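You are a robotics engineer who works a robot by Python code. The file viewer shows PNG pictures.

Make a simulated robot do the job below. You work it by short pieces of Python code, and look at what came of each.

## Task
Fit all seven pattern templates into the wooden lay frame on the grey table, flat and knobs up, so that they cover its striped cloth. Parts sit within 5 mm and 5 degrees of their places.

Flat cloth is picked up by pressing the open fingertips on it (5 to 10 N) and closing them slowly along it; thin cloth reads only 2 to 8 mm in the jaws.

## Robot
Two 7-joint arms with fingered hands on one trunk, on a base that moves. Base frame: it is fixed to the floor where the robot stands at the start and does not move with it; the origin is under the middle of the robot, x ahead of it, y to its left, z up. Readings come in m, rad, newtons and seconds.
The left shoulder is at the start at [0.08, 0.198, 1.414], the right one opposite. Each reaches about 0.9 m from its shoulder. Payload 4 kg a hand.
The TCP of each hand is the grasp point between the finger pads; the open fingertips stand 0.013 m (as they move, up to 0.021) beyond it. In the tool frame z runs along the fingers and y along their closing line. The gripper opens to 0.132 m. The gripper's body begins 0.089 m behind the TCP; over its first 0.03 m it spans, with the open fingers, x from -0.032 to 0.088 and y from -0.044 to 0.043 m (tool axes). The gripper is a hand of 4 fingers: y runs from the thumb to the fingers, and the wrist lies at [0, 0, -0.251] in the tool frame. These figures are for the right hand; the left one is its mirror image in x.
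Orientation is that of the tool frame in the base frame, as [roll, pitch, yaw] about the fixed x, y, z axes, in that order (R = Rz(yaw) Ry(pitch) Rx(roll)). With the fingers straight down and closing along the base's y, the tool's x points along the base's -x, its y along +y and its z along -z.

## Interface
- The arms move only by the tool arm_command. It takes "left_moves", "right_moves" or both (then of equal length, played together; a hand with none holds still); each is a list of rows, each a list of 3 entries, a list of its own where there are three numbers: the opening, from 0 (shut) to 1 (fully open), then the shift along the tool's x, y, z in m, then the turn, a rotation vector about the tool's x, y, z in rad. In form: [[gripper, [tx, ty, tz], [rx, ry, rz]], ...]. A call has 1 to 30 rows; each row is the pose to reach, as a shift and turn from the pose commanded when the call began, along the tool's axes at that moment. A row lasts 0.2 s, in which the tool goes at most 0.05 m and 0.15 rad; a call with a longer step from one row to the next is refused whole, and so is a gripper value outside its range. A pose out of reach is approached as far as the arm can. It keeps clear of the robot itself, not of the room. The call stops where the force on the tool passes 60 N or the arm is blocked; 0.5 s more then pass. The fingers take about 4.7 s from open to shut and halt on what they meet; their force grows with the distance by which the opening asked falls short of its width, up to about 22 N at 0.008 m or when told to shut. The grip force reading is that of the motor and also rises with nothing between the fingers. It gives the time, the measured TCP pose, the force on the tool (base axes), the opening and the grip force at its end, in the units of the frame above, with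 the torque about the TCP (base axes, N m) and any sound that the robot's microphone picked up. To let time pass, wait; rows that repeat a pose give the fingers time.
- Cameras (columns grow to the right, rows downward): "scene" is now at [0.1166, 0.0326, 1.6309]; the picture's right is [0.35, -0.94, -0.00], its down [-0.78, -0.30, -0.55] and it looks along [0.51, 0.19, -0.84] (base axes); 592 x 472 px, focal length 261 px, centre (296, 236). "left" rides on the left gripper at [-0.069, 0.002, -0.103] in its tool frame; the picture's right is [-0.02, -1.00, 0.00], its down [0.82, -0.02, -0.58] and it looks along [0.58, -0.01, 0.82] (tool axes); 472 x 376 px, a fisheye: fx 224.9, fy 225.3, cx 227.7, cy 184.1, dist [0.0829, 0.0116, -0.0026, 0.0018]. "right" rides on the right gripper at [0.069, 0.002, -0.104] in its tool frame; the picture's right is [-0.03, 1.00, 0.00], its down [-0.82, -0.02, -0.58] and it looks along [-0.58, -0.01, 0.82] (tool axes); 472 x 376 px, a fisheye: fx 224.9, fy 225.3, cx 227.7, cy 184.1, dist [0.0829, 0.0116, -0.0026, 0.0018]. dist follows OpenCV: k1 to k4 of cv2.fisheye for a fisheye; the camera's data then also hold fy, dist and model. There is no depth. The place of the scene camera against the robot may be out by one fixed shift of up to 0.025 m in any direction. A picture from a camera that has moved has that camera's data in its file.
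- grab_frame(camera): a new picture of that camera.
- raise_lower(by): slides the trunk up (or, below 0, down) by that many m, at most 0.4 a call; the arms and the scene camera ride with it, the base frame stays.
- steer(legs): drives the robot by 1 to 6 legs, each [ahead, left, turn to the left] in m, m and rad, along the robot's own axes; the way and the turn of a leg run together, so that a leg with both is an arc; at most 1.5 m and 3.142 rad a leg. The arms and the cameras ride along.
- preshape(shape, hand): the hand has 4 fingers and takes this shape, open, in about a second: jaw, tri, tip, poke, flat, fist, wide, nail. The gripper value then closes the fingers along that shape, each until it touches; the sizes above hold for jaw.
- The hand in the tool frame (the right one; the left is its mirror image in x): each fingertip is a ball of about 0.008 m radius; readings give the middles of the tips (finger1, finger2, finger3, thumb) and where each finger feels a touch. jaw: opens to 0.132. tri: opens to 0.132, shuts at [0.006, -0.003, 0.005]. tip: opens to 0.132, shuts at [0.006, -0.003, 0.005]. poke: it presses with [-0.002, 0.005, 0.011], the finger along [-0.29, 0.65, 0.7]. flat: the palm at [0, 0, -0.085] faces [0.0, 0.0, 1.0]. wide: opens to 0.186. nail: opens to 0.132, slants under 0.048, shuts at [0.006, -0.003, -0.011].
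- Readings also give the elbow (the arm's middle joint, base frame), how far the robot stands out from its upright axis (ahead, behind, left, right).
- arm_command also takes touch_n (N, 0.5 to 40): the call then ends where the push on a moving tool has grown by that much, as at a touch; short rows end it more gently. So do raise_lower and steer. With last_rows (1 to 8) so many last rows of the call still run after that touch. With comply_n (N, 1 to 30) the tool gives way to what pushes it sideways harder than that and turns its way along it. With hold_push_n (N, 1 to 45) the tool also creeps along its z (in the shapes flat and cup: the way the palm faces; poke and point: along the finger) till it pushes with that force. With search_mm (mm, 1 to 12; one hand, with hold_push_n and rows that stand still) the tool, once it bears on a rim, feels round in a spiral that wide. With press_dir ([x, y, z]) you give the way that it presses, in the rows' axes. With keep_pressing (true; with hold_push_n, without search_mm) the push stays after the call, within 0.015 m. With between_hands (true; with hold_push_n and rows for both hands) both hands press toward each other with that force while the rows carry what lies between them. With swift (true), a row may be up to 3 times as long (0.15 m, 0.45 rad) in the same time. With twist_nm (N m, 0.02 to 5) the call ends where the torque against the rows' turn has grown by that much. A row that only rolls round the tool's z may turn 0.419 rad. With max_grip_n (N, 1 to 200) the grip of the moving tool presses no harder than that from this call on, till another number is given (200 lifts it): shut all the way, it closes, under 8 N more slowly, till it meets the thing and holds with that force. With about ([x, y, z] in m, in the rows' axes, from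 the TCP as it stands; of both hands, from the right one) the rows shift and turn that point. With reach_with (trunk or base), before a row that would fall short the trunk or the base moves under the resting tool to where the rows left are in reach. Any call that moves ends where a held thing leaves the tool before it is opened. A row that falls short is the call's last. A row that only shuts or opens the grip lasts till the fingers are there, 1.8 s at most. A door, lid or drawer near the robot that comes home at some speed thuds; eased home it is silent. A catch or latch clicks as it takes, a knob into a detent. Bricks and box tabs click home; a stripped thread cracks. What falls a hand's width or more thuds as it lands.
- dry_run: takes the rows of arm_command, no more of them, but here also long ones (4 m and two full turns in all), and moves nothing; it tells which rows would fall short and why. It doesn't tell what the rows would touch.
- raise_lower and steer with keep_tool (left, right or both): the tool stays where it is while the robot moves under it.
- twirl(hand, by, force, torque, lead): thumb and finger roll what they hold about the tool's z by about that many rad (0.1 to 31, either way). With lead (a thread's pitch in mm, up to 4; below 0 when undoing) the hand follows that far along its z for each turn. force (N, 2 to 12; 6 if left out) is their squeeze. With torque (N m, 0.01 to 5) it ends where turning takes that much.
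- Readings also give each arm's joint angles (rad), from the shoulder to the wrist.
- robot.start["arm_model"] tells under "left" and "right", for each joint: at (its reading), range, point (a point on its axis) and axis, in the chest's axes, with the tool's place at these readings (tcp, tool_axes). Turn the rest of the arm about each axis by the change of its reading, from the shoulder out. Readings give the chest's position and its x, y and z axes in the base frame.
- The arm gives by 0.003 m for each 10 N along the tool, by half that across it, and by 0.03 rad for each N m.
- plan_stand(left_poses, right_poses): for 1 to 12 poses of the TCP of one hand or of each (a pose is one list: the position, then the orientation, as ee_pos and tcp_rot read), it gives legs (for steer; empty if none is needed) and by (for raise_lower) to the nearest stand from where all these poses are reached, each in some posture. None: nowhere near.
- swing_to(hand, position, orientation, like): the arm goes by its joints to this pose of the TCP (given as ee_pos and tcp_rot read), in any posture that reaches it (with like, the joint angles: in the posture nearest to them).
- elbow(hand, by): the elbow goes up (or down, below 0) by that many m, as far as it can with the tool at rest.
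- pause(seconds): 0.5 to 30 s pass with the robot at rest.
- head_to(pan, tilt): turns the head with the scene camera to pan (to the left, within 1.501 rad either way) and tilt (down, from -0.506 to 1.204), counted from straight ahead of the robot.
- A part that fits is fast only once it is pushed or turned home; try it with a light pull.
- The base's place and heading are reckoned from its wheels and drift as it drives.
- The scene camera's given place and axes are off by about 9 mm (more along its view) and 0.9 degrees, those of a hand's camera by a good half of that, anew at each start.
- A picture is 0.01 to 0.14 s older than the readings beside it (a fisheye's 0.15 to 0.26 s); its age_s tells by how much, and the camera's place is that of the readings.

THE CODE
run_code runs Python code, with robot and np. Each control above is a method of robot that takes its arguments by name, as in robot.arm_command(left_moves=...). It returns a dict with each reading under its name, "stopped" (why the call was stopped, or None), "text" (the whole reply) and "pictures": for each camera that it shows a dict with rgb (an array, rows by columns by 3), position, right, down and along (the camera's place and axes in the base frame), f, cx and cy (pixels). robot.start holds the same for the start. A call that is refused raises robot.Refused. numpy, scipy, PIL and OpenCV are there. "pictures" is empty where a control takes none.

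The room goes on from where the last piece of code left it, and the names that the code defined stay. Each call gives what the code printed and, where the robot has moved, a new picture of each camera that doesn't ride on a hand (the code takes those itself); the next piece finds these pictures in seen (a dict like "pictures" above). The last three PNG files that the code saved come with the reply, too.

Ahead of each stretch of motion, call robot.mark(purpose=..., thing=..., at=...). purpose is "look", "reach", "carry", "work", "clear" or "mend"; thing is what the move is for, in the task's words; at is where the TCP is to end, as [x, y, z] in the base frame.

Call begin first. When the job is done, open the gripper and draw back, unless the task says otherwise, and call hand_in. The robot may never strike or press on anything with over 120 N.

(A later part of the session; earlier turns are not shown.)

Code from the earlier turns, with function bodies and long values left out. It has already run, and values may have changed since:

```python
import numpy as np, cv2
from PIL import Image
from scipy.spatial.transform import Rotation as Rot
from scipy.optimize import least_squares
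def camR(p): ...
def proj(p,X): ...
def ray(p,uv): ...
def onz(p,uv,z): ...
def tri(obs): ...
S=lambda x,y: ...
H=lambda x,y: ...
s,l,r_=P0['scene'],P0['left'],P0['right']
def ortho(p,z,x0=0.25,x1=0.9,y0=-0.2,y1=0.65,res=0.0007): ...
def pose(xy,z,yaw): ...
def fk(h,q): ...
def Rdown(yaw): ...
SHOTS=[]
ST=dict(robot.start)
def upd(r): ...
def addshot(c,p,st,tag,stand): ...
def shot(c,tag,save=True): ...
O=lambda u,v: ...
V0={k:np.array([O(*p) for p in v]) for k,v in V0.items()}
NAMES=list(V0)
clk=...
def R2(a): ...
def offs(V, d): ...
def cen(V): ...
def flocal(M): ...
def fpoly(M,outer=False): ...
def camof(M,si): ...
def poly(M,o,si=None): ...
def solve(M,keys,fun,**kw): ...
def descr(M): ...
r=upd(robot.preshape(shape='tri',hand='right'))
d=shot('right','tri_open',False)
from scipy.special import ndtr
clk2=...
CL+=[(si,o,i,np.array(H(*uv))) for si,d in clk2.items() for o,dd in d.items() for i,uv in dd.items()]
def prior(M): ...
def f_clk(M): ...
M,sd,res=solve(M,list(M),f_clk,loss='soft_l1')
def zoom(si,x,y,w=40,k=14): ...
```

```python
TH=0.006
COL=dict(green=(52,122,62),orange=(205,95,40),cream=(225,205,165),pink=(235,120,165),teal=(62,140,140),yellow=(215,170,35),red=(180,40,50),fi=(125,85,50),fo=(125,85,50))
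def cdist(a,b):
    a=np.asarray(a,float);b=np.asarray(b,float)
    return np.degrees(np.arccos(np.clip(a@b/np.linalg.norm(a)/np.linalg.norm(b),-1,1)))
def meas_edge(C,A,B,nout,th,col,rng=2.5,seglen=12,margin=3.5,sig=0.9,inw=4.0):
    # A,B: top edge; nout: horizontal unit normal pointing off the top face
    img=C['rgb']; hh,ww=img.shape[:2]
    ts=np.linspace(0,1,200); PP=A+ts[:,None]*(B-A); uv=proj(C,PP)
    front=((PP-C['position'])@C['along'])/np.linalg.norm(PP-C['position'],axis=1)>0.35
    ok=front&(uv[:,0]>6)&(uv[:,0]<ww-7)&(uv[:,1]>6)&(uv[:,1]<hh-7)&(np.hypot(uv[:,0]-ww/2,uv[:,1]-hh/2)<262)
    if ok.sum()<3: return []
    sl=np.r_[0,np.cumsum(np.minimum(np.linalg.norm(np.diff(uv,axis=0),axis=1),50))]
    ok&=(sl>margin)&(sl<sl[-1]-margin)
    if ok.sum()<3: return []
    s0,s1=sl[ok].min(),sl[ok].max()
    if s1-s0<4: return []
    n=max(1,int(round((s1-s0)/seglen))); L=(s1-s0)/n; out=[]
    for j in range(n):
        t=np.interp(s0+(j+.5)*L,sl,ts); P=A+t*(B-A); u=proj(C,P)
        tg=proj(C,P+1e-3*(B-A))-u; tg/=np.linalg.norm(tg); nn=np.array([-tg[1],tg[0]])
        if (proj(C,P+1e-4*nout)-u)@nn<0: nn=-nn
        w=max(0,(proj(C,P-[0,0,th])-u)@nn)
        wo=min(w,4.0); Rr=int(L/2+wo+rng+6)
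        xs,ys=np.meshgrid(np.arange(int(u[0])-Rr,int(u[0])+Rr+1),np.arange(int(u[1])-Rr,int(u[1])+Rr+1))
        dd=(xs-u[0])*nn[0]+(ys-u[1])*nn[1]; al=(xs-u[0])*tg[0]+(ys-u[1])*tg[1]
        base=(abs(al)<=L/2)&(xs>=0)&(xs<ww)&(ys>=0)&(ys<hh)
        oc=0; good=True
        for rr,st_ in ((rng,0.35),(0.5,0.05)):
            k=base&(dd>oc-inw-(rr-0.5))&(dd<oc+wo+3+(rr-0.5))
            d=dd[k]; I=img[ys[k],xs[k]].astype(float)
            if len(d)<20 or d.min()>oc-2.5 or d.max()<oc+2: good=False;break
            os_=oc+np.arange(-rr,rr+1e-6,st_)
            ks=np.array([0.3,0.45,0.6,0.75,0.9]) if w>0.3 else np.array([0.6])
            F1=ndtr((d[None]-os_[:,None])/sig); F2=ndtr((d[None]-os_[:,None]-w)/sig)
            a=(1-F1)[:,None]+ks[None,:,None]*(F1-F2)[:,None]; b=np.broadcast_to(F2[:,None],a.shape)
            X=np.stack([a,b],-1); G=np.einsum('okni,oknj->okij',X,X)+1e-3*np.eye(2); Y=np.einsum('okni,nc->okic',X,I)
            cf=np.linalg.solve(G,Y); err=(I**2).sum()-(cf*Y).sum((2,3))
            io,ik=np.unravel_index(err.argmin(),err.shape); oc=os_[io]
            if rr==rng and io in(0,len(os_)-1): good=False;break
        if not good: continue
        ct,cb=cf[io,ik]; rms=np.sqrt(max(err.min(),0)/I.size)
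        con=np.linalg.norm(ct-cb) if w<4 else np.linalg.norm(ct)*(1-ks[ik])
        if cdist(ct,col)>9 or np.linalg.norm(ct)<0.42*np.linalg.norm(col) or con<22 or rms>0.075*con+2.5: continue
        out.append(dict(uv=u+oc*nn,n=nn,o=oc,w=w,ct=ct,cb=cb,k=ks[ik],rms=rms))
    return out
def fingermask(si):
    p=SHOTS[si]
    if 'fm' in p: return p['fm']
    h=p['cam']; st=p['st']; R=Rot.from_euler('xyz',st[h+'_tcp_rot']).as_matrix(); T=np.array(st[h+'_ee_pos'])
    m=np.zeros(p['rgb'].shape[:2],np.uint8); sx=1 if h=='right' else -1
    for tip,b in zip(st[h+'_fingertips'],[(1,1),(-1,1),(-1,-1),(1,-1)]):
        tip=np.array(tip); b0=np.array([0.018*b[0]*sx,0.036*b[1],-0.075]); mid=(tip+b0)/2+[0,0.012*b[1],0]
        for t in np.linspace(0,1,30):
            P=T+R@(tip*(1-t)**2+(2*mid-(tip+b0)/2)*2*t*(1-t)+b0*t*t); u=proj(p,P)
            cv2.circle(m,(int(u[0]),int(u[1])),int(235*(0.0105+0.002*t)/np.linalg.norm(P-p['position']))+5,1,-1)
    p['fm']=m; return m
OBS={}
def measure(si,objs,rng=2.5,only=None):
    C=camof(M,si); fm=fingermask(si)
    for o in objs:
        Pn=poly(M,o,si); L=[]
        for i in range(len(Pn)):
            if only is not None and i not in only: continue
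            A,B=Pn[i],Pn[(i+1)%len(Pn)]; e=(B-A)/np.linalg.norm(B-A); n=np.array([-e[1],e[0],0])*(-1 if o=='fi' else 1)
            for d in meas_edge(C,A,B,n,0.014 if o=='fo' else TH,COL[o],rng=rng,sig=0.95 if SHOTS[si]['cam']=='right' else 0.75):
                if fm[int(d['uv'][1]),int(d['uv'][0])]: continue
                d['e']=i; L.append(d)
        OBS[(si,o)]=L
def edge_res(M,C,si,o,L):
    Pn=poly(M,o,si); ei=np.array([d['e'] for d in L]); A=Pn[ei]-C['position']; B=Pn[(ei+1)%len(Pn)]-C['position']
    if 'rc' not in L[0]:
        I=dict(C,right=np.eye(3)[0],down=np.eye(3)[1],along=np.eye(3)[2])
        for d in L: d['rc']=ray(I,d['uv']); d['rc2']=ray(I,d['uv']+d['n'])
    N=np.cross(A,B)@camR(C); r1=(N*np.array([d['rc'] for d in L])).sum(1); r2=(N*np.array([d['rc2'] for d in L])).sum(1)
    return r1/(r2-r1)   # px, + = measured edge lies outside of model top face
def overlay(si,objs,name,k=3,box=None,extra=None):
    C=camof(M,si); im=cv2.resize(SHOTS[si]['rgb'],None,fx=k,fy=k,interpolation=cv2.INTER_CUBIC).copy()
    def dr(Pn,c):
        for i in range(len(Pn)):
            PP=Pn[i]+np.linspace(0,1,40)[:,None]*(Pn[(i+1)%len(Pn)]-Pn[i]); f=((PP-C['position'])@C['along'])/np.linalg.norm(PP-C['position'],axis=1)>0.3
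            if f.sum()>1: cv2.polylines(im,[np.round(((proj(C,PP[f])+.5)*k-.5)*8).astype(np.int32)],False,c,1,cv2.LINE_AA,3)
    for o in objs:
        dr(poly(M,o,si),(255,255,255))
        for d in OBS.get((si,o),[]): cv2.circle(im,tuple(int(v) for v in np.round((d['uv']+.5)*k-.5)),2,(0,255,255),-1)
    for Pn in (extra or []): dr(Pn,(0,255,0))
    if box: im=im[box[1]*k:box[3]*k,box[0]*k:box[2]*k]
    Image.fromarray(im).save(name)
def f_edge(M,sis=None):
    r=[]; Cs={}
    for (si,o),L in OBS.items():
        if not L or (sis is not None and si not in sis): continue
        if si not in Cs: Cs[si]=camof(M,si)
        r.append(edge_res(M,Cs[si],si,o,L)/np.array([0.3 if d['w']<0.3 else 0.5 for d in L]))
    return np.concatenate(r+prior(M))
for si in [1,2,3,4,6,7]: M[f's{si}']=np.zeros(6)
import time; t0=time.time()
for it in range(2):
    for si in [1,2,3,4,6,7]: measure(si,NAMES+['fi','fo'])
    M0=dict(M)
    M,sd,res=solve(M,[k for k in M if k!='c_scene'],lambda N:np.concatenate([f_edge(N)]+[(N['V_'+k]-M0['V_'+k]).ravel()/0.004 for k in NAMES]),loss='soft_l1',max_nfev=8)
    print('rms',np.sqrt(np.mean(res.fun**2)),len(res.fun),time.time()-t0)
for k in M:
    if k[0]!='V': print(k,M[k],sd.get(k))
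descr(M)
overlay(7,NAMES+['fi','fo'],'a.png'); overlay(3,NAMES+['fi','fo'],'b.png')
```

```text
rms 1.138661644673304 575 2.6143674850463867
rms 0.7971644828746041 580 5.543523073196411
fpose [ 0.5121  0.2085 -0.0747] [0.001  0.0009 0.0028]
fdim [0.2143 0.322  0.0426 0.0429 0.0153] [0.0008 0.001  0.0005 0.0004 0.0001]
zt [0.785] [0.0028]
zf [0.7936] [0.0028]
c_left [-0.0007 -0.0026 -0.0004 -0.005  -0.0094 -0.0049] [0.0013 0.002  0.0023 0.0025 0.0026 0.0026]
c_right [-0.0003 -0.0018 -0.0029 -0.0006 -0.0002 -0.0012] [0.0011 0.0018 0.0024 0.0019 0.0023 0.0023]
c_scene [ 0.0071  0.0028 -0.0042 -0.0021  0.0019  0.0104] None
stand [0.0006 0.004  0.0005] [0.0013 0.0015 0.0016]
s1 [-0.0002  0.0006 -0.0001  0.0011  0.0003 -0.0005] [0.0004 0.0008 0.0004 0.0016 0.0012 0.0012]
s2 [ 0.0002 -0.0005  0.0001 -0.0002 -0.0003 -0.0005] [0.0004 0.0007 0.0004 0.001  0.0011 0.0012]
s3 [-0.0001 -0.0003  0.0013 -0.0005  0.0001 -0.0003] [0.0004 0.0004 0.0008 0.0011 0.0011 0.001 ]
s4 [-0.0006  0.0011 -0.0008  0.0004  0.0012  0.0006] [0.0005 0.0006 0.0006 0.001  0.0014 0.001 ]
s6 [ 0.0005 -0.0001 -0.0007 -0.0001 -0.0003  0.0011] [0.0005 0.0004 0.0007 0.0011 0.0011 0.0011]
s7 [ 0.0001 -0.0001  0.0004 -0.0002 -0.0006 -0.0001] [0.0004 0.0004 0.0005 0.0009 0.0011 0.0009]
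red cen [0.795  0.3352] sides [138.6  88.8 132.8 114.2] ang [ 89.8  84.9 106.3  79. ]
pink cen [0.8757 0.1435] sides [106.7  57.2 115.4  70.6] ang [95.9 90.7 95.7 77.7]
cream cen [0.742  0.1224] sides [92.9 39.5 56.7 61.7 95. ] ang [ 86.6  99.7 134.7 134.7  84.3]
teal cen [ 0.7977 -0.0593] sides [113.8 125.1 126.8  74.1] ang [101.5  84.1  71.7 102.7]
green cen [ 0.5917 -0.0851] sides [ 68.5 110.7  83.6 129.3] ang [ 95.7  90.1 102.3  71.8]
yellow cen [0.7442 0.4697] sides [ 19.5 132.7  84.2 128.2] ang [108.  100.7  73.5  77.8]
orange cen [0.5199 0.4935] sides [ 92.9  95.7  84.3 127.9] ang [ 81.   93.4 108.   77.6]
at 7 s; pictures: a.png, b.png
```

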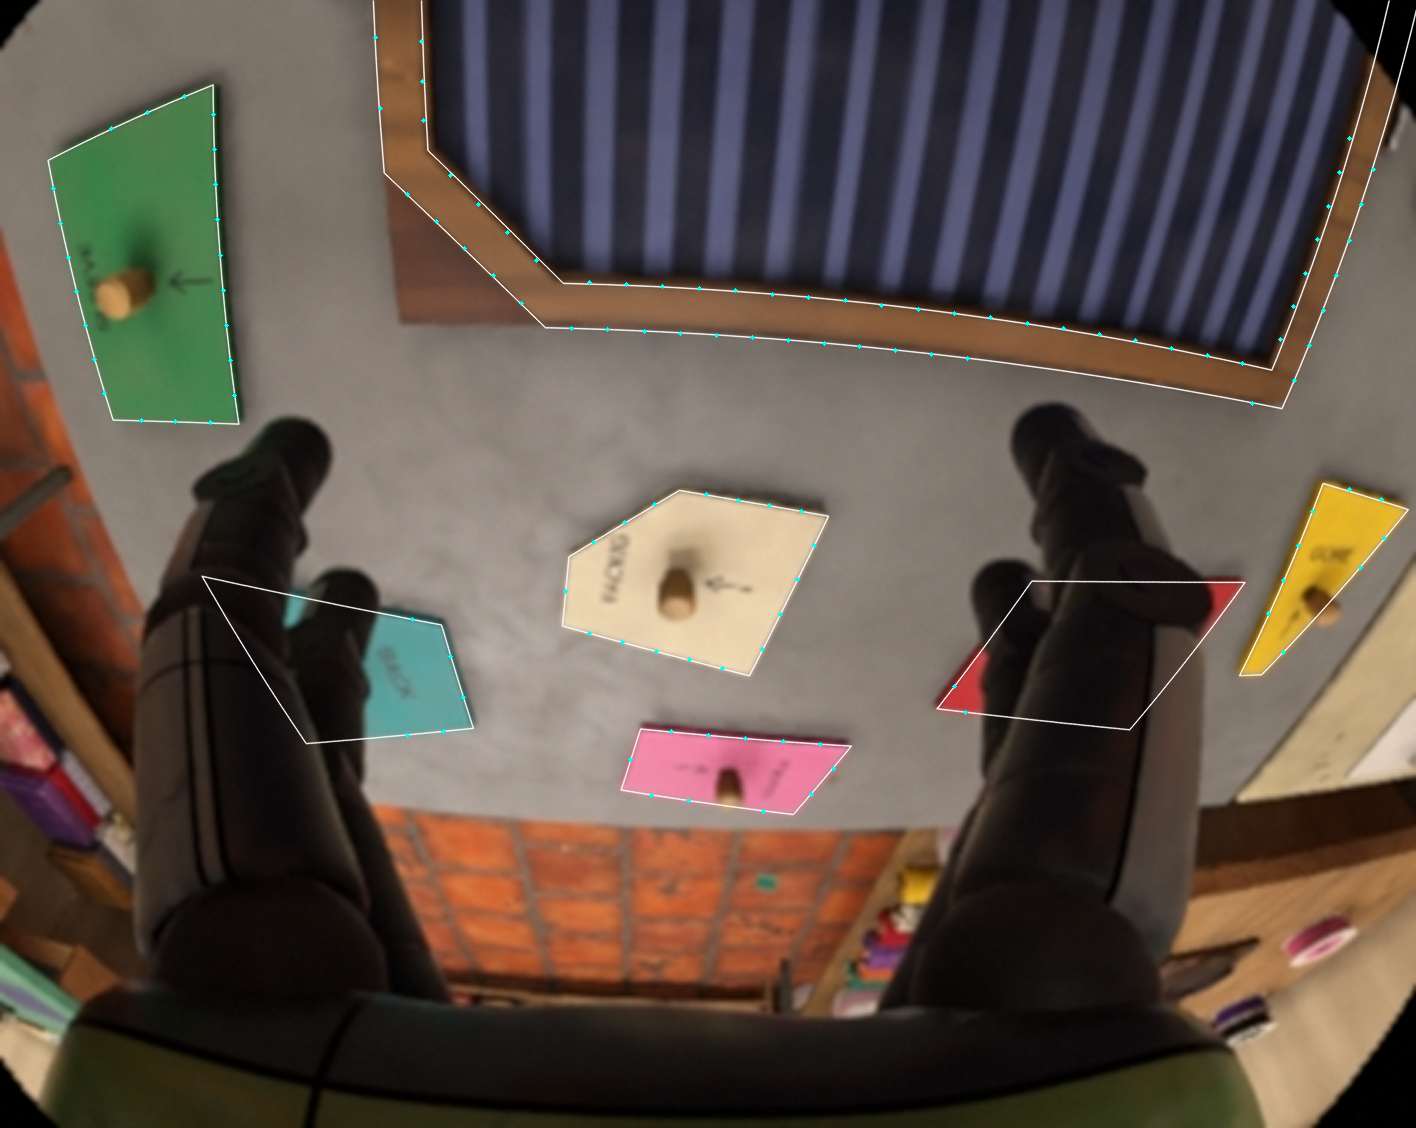

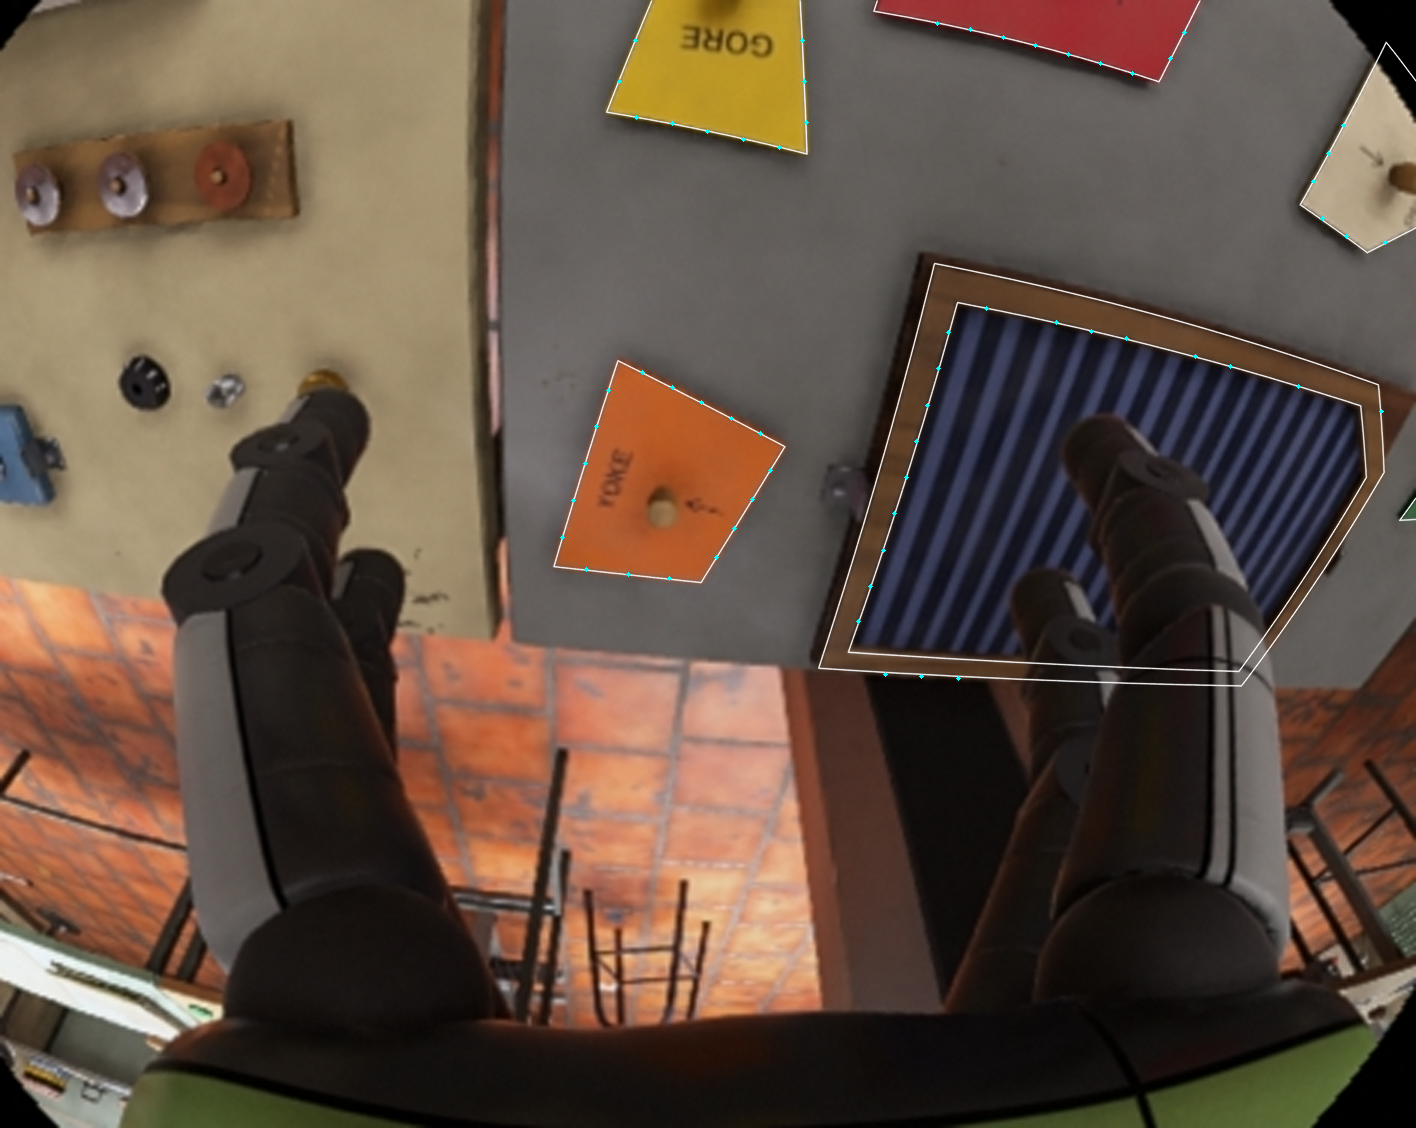

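```python
def cur(h): return np.array(ST[h+'_ee_pos']),Rot.from_euler('xyz',ST[h+'_tcp_rot']).as_matrix()
def Rphi(phi): return Rdown(np.pi+phi)
PHI=dict(left=0.0,right=0.0)
def wrap(a): return (a+np.pi)%(2*np.pi)-np.pi
def curphi(h):
    R=cur(h)[1]; a=np.arctan2(-R[1,0],-R[0,0]); PHI[h]=PHI[h]+wrap(a-PHI[h]); return PHI[h]
def mkrows(h,pts,phis,grips,tilt=None):
    p0,R0=cur(h); ph0=curphi(h); rows=[]; n=len(pts)
    t0=Rot.from_matrix(Rphi(ph0).T@R0).as_rotvec(); t1=np.zeros(3) if tilt is None else (t0 if isinstance(tilt,str) else np.asarray(tilt))
    grips=np.broadcast_to(grips,(n,)); prev=np.zeros(3)
    for i,(p,ph,g) in enumerate(zip(pts,phis,grips)):
        f=min(1,(i+1)/max(1,min(n,6)))
        R=Rphi(ph)@Rot.from_rotvec(t0+(t1-t0)*f).as_matrix(); rv=Rot.from_matrix(R0.T@R).as_rotvec()
        a=np.linalg.norm(rv)
        if a>1e-6 and np.linalg.norm(rv-rv/a*2*np.pi-prev)<np.linalg.norm(rv-prev): rv=rv-rv/a*2*np.pi
        prev=rv
        rows.append([float(g),[float(v) for v in R0.T@(np.asarray(p)-p0)],[float(v) for v in rv]])
    return rows
def ease(n,a=0.25):
    t=np.arange(1,n+1)/n; v=1/(1-a)
    return np.where(t<a,v*t*t/(2*a),np.where(t>1-a,1-v*(1-t)**2/(2*a),v*(t-a/2)))
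def line(h,p1,phi1,g,n=None,step=0.035,tilt=None):
    p0=cur(h)[0]; ph0=curphi(h); p1=np.asarray(p1,float)
    n=n or int(max(2,np.ceil(1.34*max(np.linalg.norm(p1-p0)/step,abs(phi1-ph0)/0.135))))
    e=ease(n); return mkrows(h,p0+e[:,None]*(p1-p0),ph0+e*(phi1-ph0),g,tilt)
def show(r,h):
    print('t',r['time_s'],'stopped',r['stopped'],'pos',r[h+'_ee_pos'],'rot',r[h+'_tcp_rot'],'phi',round(np.degrees(curphi(h)),2),'F',r[h+'_contact_force'],'T',r[h+'_wrist_torque'],'w',r[h+'_grip_width'],'gf',r[h+'_grip_force'])
    print('  tips',r[h+'_fingertips'],'q',r[h+'_joint angles'],'chest',r['chest position'])
    known=set(robot.start)
    for ln in r['text'].splitlines():
        if ln.split(':')[0] not in known: print('  >',ln)
def go(h,rows,**kw):
    r=upd(robot.arm_command(**{h+'_moves':rows},**kw)); show(r,h); return r
Rr=line('right',[0.602,-0.094,0.86],np.radians(-45),0.33,n=14)
Lr=line('left',[0.505,0.497,0.87],np.radians(-10),0.33,n=14)
print(robot.dry_run(left_moves=Lr,right_moves=Rr)['text'])
robot.mark(purpose='reach',thing='knob of the green pattern template (left hand: over the orange one)',at=[0.602,-0.094,0.86])
r=upd(robot.arm_command(left_moves=Lr,right_moves=Rr)); show(r,'right'); show(r,'left'); print(r['pictures'].keys())
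shot('left','orange_hover'); shot('right','green_hover'); print(ST['right_fingertips'],ST['right_grip_width'])
```

```text
every row is in reach
left fingertips at the last pose, as now bent (base frame): [[0.535, 0.566, 0.865], [0.5, 0.572, 0.865], [0.474, 0.427, 0.865], [0.509, 0.42, 0.865]]
right fingertips at the last pose, as now bent (base frame): [[0.64, -0.029, 0.855], [0.665, -0.054, 0.855], [0.561, -0.159, 0.855], [0.535, -0.133, 0.855]]
t 8.4 stopped stopped in row 5 (left hand): the arm was blocked (arm near the robot's body); the commanded pose is now the measured one pos [0.6288, 0.0956, 0.9045] rot [3.14, -0.006, 3.046] phi -5.48 F [-0.9, 1.2, 0.3] T [0.01, 0.02, 0.01] w 0.0602 gf 0.1
  tips [[0.0184, 0.0344, 0.0056], [-0.0177, 0.0346, 0.0043], [-0.0181, -0.0337, 0.0056], [0.0181, -0.0415, 0.0044]] q [-0.258, -0.681, 1.241, 1.471, 1.937, 2.766, 0.726] chest [0.2565, 0.2112, 1.3076]
  > left joints allow a turn about the tool's z of: [5.585, -0.175]
  > right joints allow a turn about the tool's z of: [2.269, -4.014]
  > stops so far: 1
  > stopped in row 5 (left hand): the arm was blocked (arm near the robot's body); the commanded pose is now the measured one
t 8.4 stopped stopped in row 5 (left hand): the arm was blocked (arm near the robot's body); the commanded pose is now the measured one pos [0.6135, 0.4805, 0.8837] rot [-3.139, -0.001, 3.123] phi -1.07 F [0.1, -0.1, 0.0] T [-0.03, 0.0, 0.02] w 0.0595 gf 0.1
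  tips [[-0.0186, 0.0337, 0.0057], [0.0183, 0.0328, 0.0062], [0.0185, -0.0325, 0.0055], [-0.0175, -0.0417, 0.0061]] q [0.248, -0.698, 1.129, 1.571, 1.124, -2.669, 2.419] chest [0.2565, 0.2112, 1.3076]
  > left joints allow a turn about the tool's z of: [5.585, -0.175]
  > right joints allow a turn about the tool's z of: [2.269, -4.014]
  > stops so far: 1
  > stopped in row 5 (left hand): the arm was blocked (arm near the robot's body); the commanded pose is now the measured one
dict_keys([])
shot 9 left orange_hover
shot 10 right green_hover
[[0.0184, 0.0344, 0.0056], [-0.0177, 0.0346, 0.0043], [-0.0181, -0.0337, 0.0056], [0.0181, -0.0415, 0.0044]] 0.0602
at 9 s; pictures: scene, left.png, right.png
```

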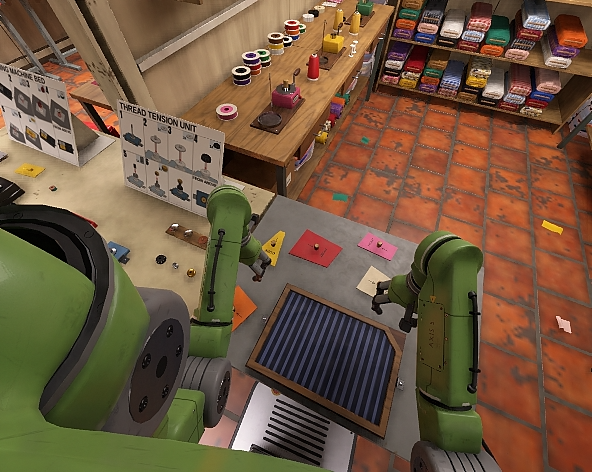

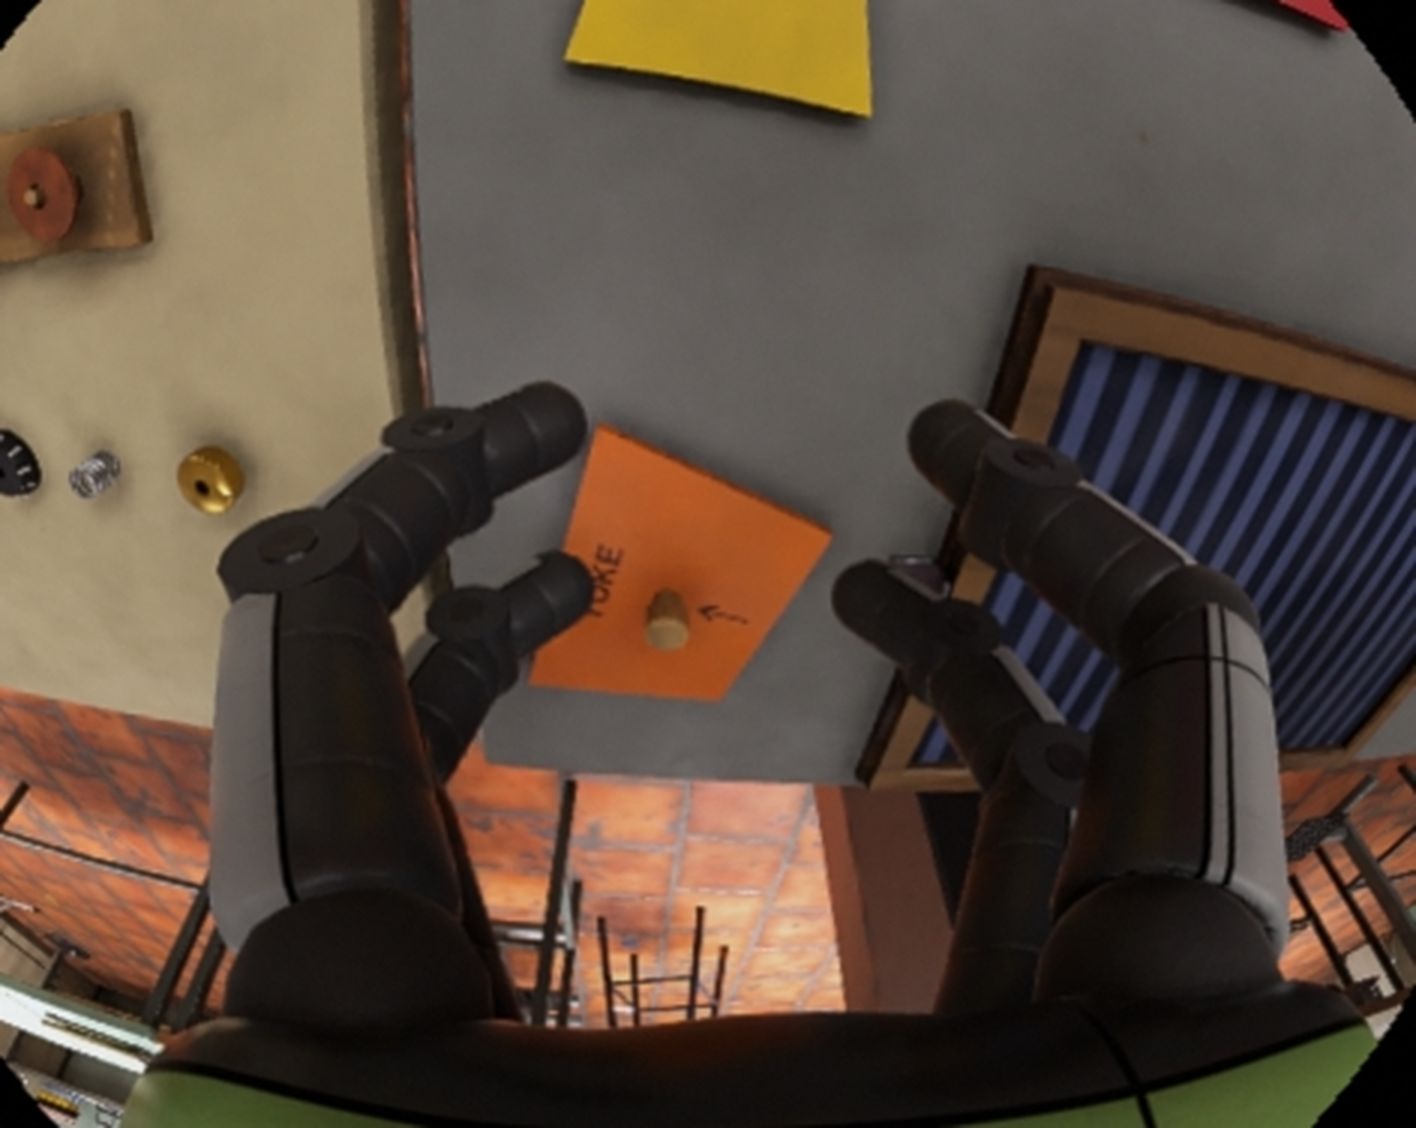

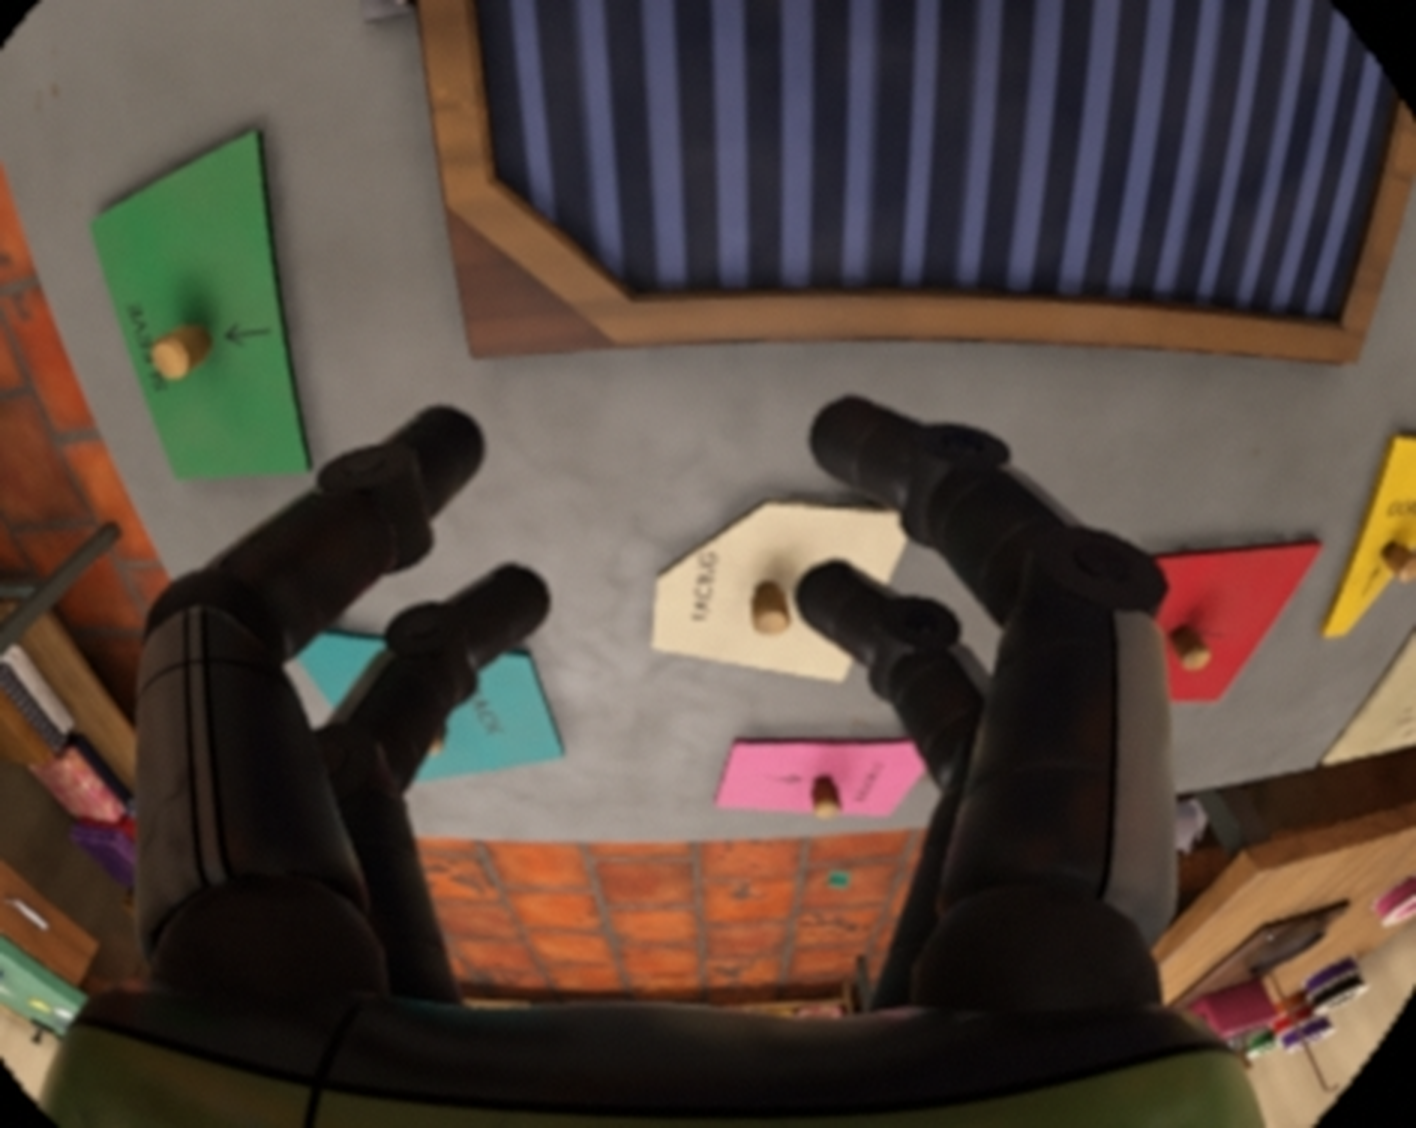

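```python
from scipy.ndimage import map_coordinates
def toolof(si):
    p=SHOTS[si]; h=p['cam']; st=p['st']
    return np.array(st[h+'_ee_pos']),Rot.from_euler('xyz',st[h+'_tcp_rot']).as_matrix()
for si in [1,3,6,9,2,4,7,8,10]:
    T,R=toolof(si); p=SHOTS[si]; print(si,p['cam'],R.T@(p['position']-T),R.T@p['along'],R.T@p['right'])
TIP={}
def meas_tips(si):
    p=SHOTS[si]; h=p['cam']; T,R=toolof(si); C=camof({k:v for k,v in M.items() if k!=f's{si}'},si); img=p['rgb'].astype(float); out=[]
    for j,tip in enumerate(p['st'][h+'_fingertips']):
        tip=np.array(tip); P=T+R@tip; u=proj(C,P); rad=0.008/np.linalg.norm(P-C['position'])*230
        sl=np.interp(abs(tip[1]),[0.02,0.074],[0.6,0.0])
        dv=proj(C,P+R@np.array([0,-np.sign(tip[1])*np.sin(sl),np.cos(sl)])*0.003)-u; a0=np.arctan2(dv[1],dv[0])
        for a in a0+np.radians(np.arange(-75,76,12.5)):
            rs=np.arange(rad-7,rad+7,0.1); pts=u+rs[:,None]*[np.cos(a),np.sin(a)]
            pr=np.stack([map_coordinates(img[...,c],[pts[:,1],pts[:,0]],order=3) for c in range(3)],1)
            g=np.gradient(pr.sum(1)); i=g.argmax()
            if i<25 or i>len(rs)-26: continue
            if pr[i-22].max()>75 or pr[i+22].sum()-pr[i-22].sum()<100: continue
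            out.append((j,P,pts[i]))
    TIP[si]=out
def f_tips(M):
    r=[]
    for si,L in TIP.items():
        if not L: continue
        C=camof({k:v for k,v in M.items() if k!=f's{si}'},si)
        d=ray(C,np.array([x[2] for x in L])); v=np.array([x[1] for x in L])-C['position']
        r.append((np.linalg.norm(np.cross(d,v),axis=1)-M['rho'][0])/0.0012)
    return np.concatenate(r)
M['rho']=np.array([0.008])
for si in [3,6,9,4,7,10]: meas_tips(si)
def meas_edge(C,A,B,nout,th,col,rng=2.5,seglen=12,margin=3.5,sig=0.9,inw=4.0):
    img=C['rgb']; hh,ww=img.shape[:2]
    ts=np.linspace(0,1,200); PP=A+ts[:,None]*(B-A); uv=proj(C,PP)
    front=((PP-C['position'])@C['along'])/np.linalg.norm(PP-C['position'],axis=1)>0.35
    ok=front&(uv[:,0]>6)&(uv[:,0]<ww-7)&(uv[:,1]>6)&(uv[:,1]<hh-7)&(np.hypot(uv[:,0]-ww/2,uv[:,1]-hh/2)<262)
    if ok.sum()<3: return []
    sl=np.r_[0,np.cumsum(np.minimum(np.linalg.norm(np.diff(uv,axis=0),axis=1),50))]
    ok&=(sl>margin)&(sl<sl[-1]-margin)
    if ok.sum()<3: return []
    s0,s1=sl[ok].min(),sl[ok].max()
    if s1-s0<4: return []
    n=max(1,int(round((s1-s0)/seglen))); L=(s1-s0)/n; out=[]
    for j in range(n):
        t=np.interp(s0+(j+.5)*L,sl,ts); P=A+t*(B-A); u=proj(C,P)
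        tg=proj(C,P+1e-3*(B-A))-u; tg/=np.linalg.norm(tg); nn=np.array([-tg[1],tg[0]])
        if (proj(C,P+1e-4*nout)-u)@nn<0: nn=-nn
        w=max(0,(proj(C,P-[0,0,th])-u)@nn)
        wo=min(w,4.0); Rr=int(L/2+wo+rng+6)
        xs,ys=np.meshgrid(np.arange(int(u[0])-Rr,int(u[0])+Rr+1),np.arange(int(u[1])-Rr,int(u[1])+Rr+1))
        dd=(xs-u[0])*nn[0]+(ys-u[1])*nn[1]; al=(xs-u[0])*tg[0]+(ys-u[1])*tg[1]
        base=(abs(al)<=L/2)&(xs>=0)&(xs<ww)&(ys>=0)&(ys<hh)
        oc=0; good=True
        for rr,st_ in ((rng,0.35),(0.6,0.05)):
            k=base&(dd>oc-inw-(rr-0.6))&(dd<oc+wo+3+(rr-0.6))
            d=dd[k]; I=255*(img[ys[k],xs[k]]/255.)**GAM
            if len(d)<20 or d.min()>oc-2.5 or d.max()<oc+2: good=False;break
            os_=oc+np.arange(-rr,rr+1e-6,st_)
            ks=(np.arange(0.15,0.86,0.1) if w>0.3 else np.array([0.5]))**GAM
            F1=ndtr((d[None]-os_[:,None])/sig); F2=ndtr((d[None]-os_[:,None]-w)/sig)
            a=(1-F1)[:,None]+ks[None,:,None]*(F1-F2)[:,None]; b=np.broadcast_to(F2[:,None],a.shape)
            X=np.stack([a,b],-1); G=np.einsum('okni,oknj->okij',X,X)+1e-5*np.eye(2); Y=np.einsum('okni,nc->okic',X,I)
            cf=np.linalg.solve(G,Y); err=(I**2).sum()-(cf*Y).sum((2,3))
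            io,ik=np.unravel_index(err.argmin(),err.shape); oc=os_[io]
            if rr==rng and io in(0,len(os_)-1): good=False;break
        if not good: continue
        ct,cb=cf[io,ik]; rms=np.sqrt(max(err.min(),0)/I.size)
        con=max(np.linalg.norm(ct-cb) if w<4 else 0,np.linalg.norm(ct)*(1-ks[ik]) if w>1.5 else 0); rel=rms/max(con,1e-6)
        ct,cb=[255*(np.maximum(c,1e-3)/255)**(1/GAM) for c in(ct,cb)]; kk=ks[ik]**(1/GAM)
        con=max(np.linalg.norm(ct-cb) if w<4 else 0,np.linalg.norm(ct)*(1-kk) if w>1.5 else 0)
        if cdist(ct,col)>9 or np.linalg.norm(ct)<0.42*np.linalg.norm(col) or con<22 or rel>0.075+2.5/con: continue
        out.append(dict(uv=u+oc*nn,n=nn,o=oc,w=w,ct=ct,cb=cb,k=kk,rel=rel))
    return out
# which gamma / blur explains plain edges best
for si,os_ in [(7,['cream','green','pink']),(6,['yellow','orange']),(3,['yellow','red'])]:
    C=camof(M,si)
    for GAM in (1,1.6,2.2):
        row=[]
        for sig in (0.55,0.7,0.85,1.0,1.15):
            L=[]
            for o in os_:
                Pn=poly(M,o)
                for i in range(len(Pn)):
                    A,B=Pn[i],Pn[(i+1)%len(Pn)]; e=(B-A)/np.linalg.norm(B-A)
                    L+=[d for d in meas_edge(C,A,B,np.array([-e[1],e[0],0]),TH,COL[o],sig=sig) if d['w']<0.3]
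            row.append((round(float(np.median([d['rel'] for d in L])),4),round(float(np.mean([d['o'] for d in L])),2)))
        print(si,GAM,row)
for si,nm in ((9,'a.png'),(10,'b.png')):
    k=6; im=cv2.resize(SHOTS[si]['rgb'],None,fx=k,fy=k,interpolation=cv2.INTER_CUBIC).copy()
    for j,P,uv in TIP[si]:
        cv2.circle(im,tuple(int(v) for v in (uv+.5)*k),2,(0,255,255),-1)
        u=proj(SHOTS[si],P); cv2.circle(im,tuple(int(v) for v in (u+.5)*k),int(k*0.008*228/np.linalg.norm(P-SHOTS[si]['position'])),(255,255,255),1)
    Image.fromarray(im[100*k:240*k,120*k:350*k]).save(nm)
```

```text
1 left [-0.0693  0.0007 -0.1038] [ 0.5785 -0.0169  0.8155] [-0.0283 -0.9997 -0.0007]
3 left [-0.0686  0.0022 -0.1029] [ 0.5778 -0.0138  0.8159] [-0.0244 -0.9997  0.0003]
6 left [-0.07    0.0019 -0.1043] [ 0.5781 -0.0145  0.8158] [-0.0259 -0.9997  0.0006]
9 left [-0.067   0.0028 -0.104 ] [ 0.5778 -0.0119  0.8161] [-0.0247 -0.9997  0.0028]
2 right [ 0.0691  0.0014 -0.1023] [-0.578  -0.0124  0.8159] [-0.0234  0.9997 -0.0013]
4 right [ 0.0696  0.0014 -0.1039] [-0.5788 -0.0176  0.8153] [-0.0277  0.9996  0.002 ]
7 right [ 0.0692  0.0029 -0.1018] [-0.5784 -0.0163  0.8156] [-0.0263  0.9996  0.0013]
8 right [ 0.0692  0.003  -0.1018] [-0.5785 -0.0166  0.8156] [-0.0264  0.9996  0.0016]
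10 right [ 0.0691  0.0006 -0.1035] [-0.5778 -0.0146  0.816 ] [-0.026   0.9996 -0.0005]
7 1 [(0.0499, -0.04), (0.0382, -0.03), (0.0308, -0.01), (0.0287, 0.0), (0.0298, 0.03)]
7 1.6 [(0.0501, -0.04), (0.0381, -0.03), (0.0301, -0.02), (0.0274, 0.0), (0.0287, 0.03)]
7 2.2 [(0.048, -0.04), (0.0378, -0.03), (0.0307, -0.02), (0.0275, -0.01), (0.0278, 0.02)]
6 1 [(0.0488, -0.02), (0.0416, -0.01), (0.0373, -0.01), (0.0353, 0.01), (0.0351, 0.03)]
6 1.6 [(0.0392, -0.11), (0.0314, -0.1), (0.0288, -0.1), (0.029, -0.08), (0.0295, -0.06)]
6 2.2 [(0.0343, -0.22), (0.0269, -0.21), (0.0258, -0.21), (0.0289, -0.19), (0.0288, -0.16)]
3 1 [(0.0461, 0.0), (0.0417, 0.01), (0.0428, 0.01), (0.0452, 0.03), (0.0482, 0.06)]
3 1.6 [(0.0315, -0.08), (0.0304, -0.07), (0.0333, -0.06), (0.0365, -0.03), (0.0412, -0.02)]
3 2.2 [(0.0233, -0.15), (0.0255, -0.15), (0.0308, -0.15), (0.0334, -0.12), (0.0388, -0.1)]
at 9 s; pictures: a.png, b.png
```

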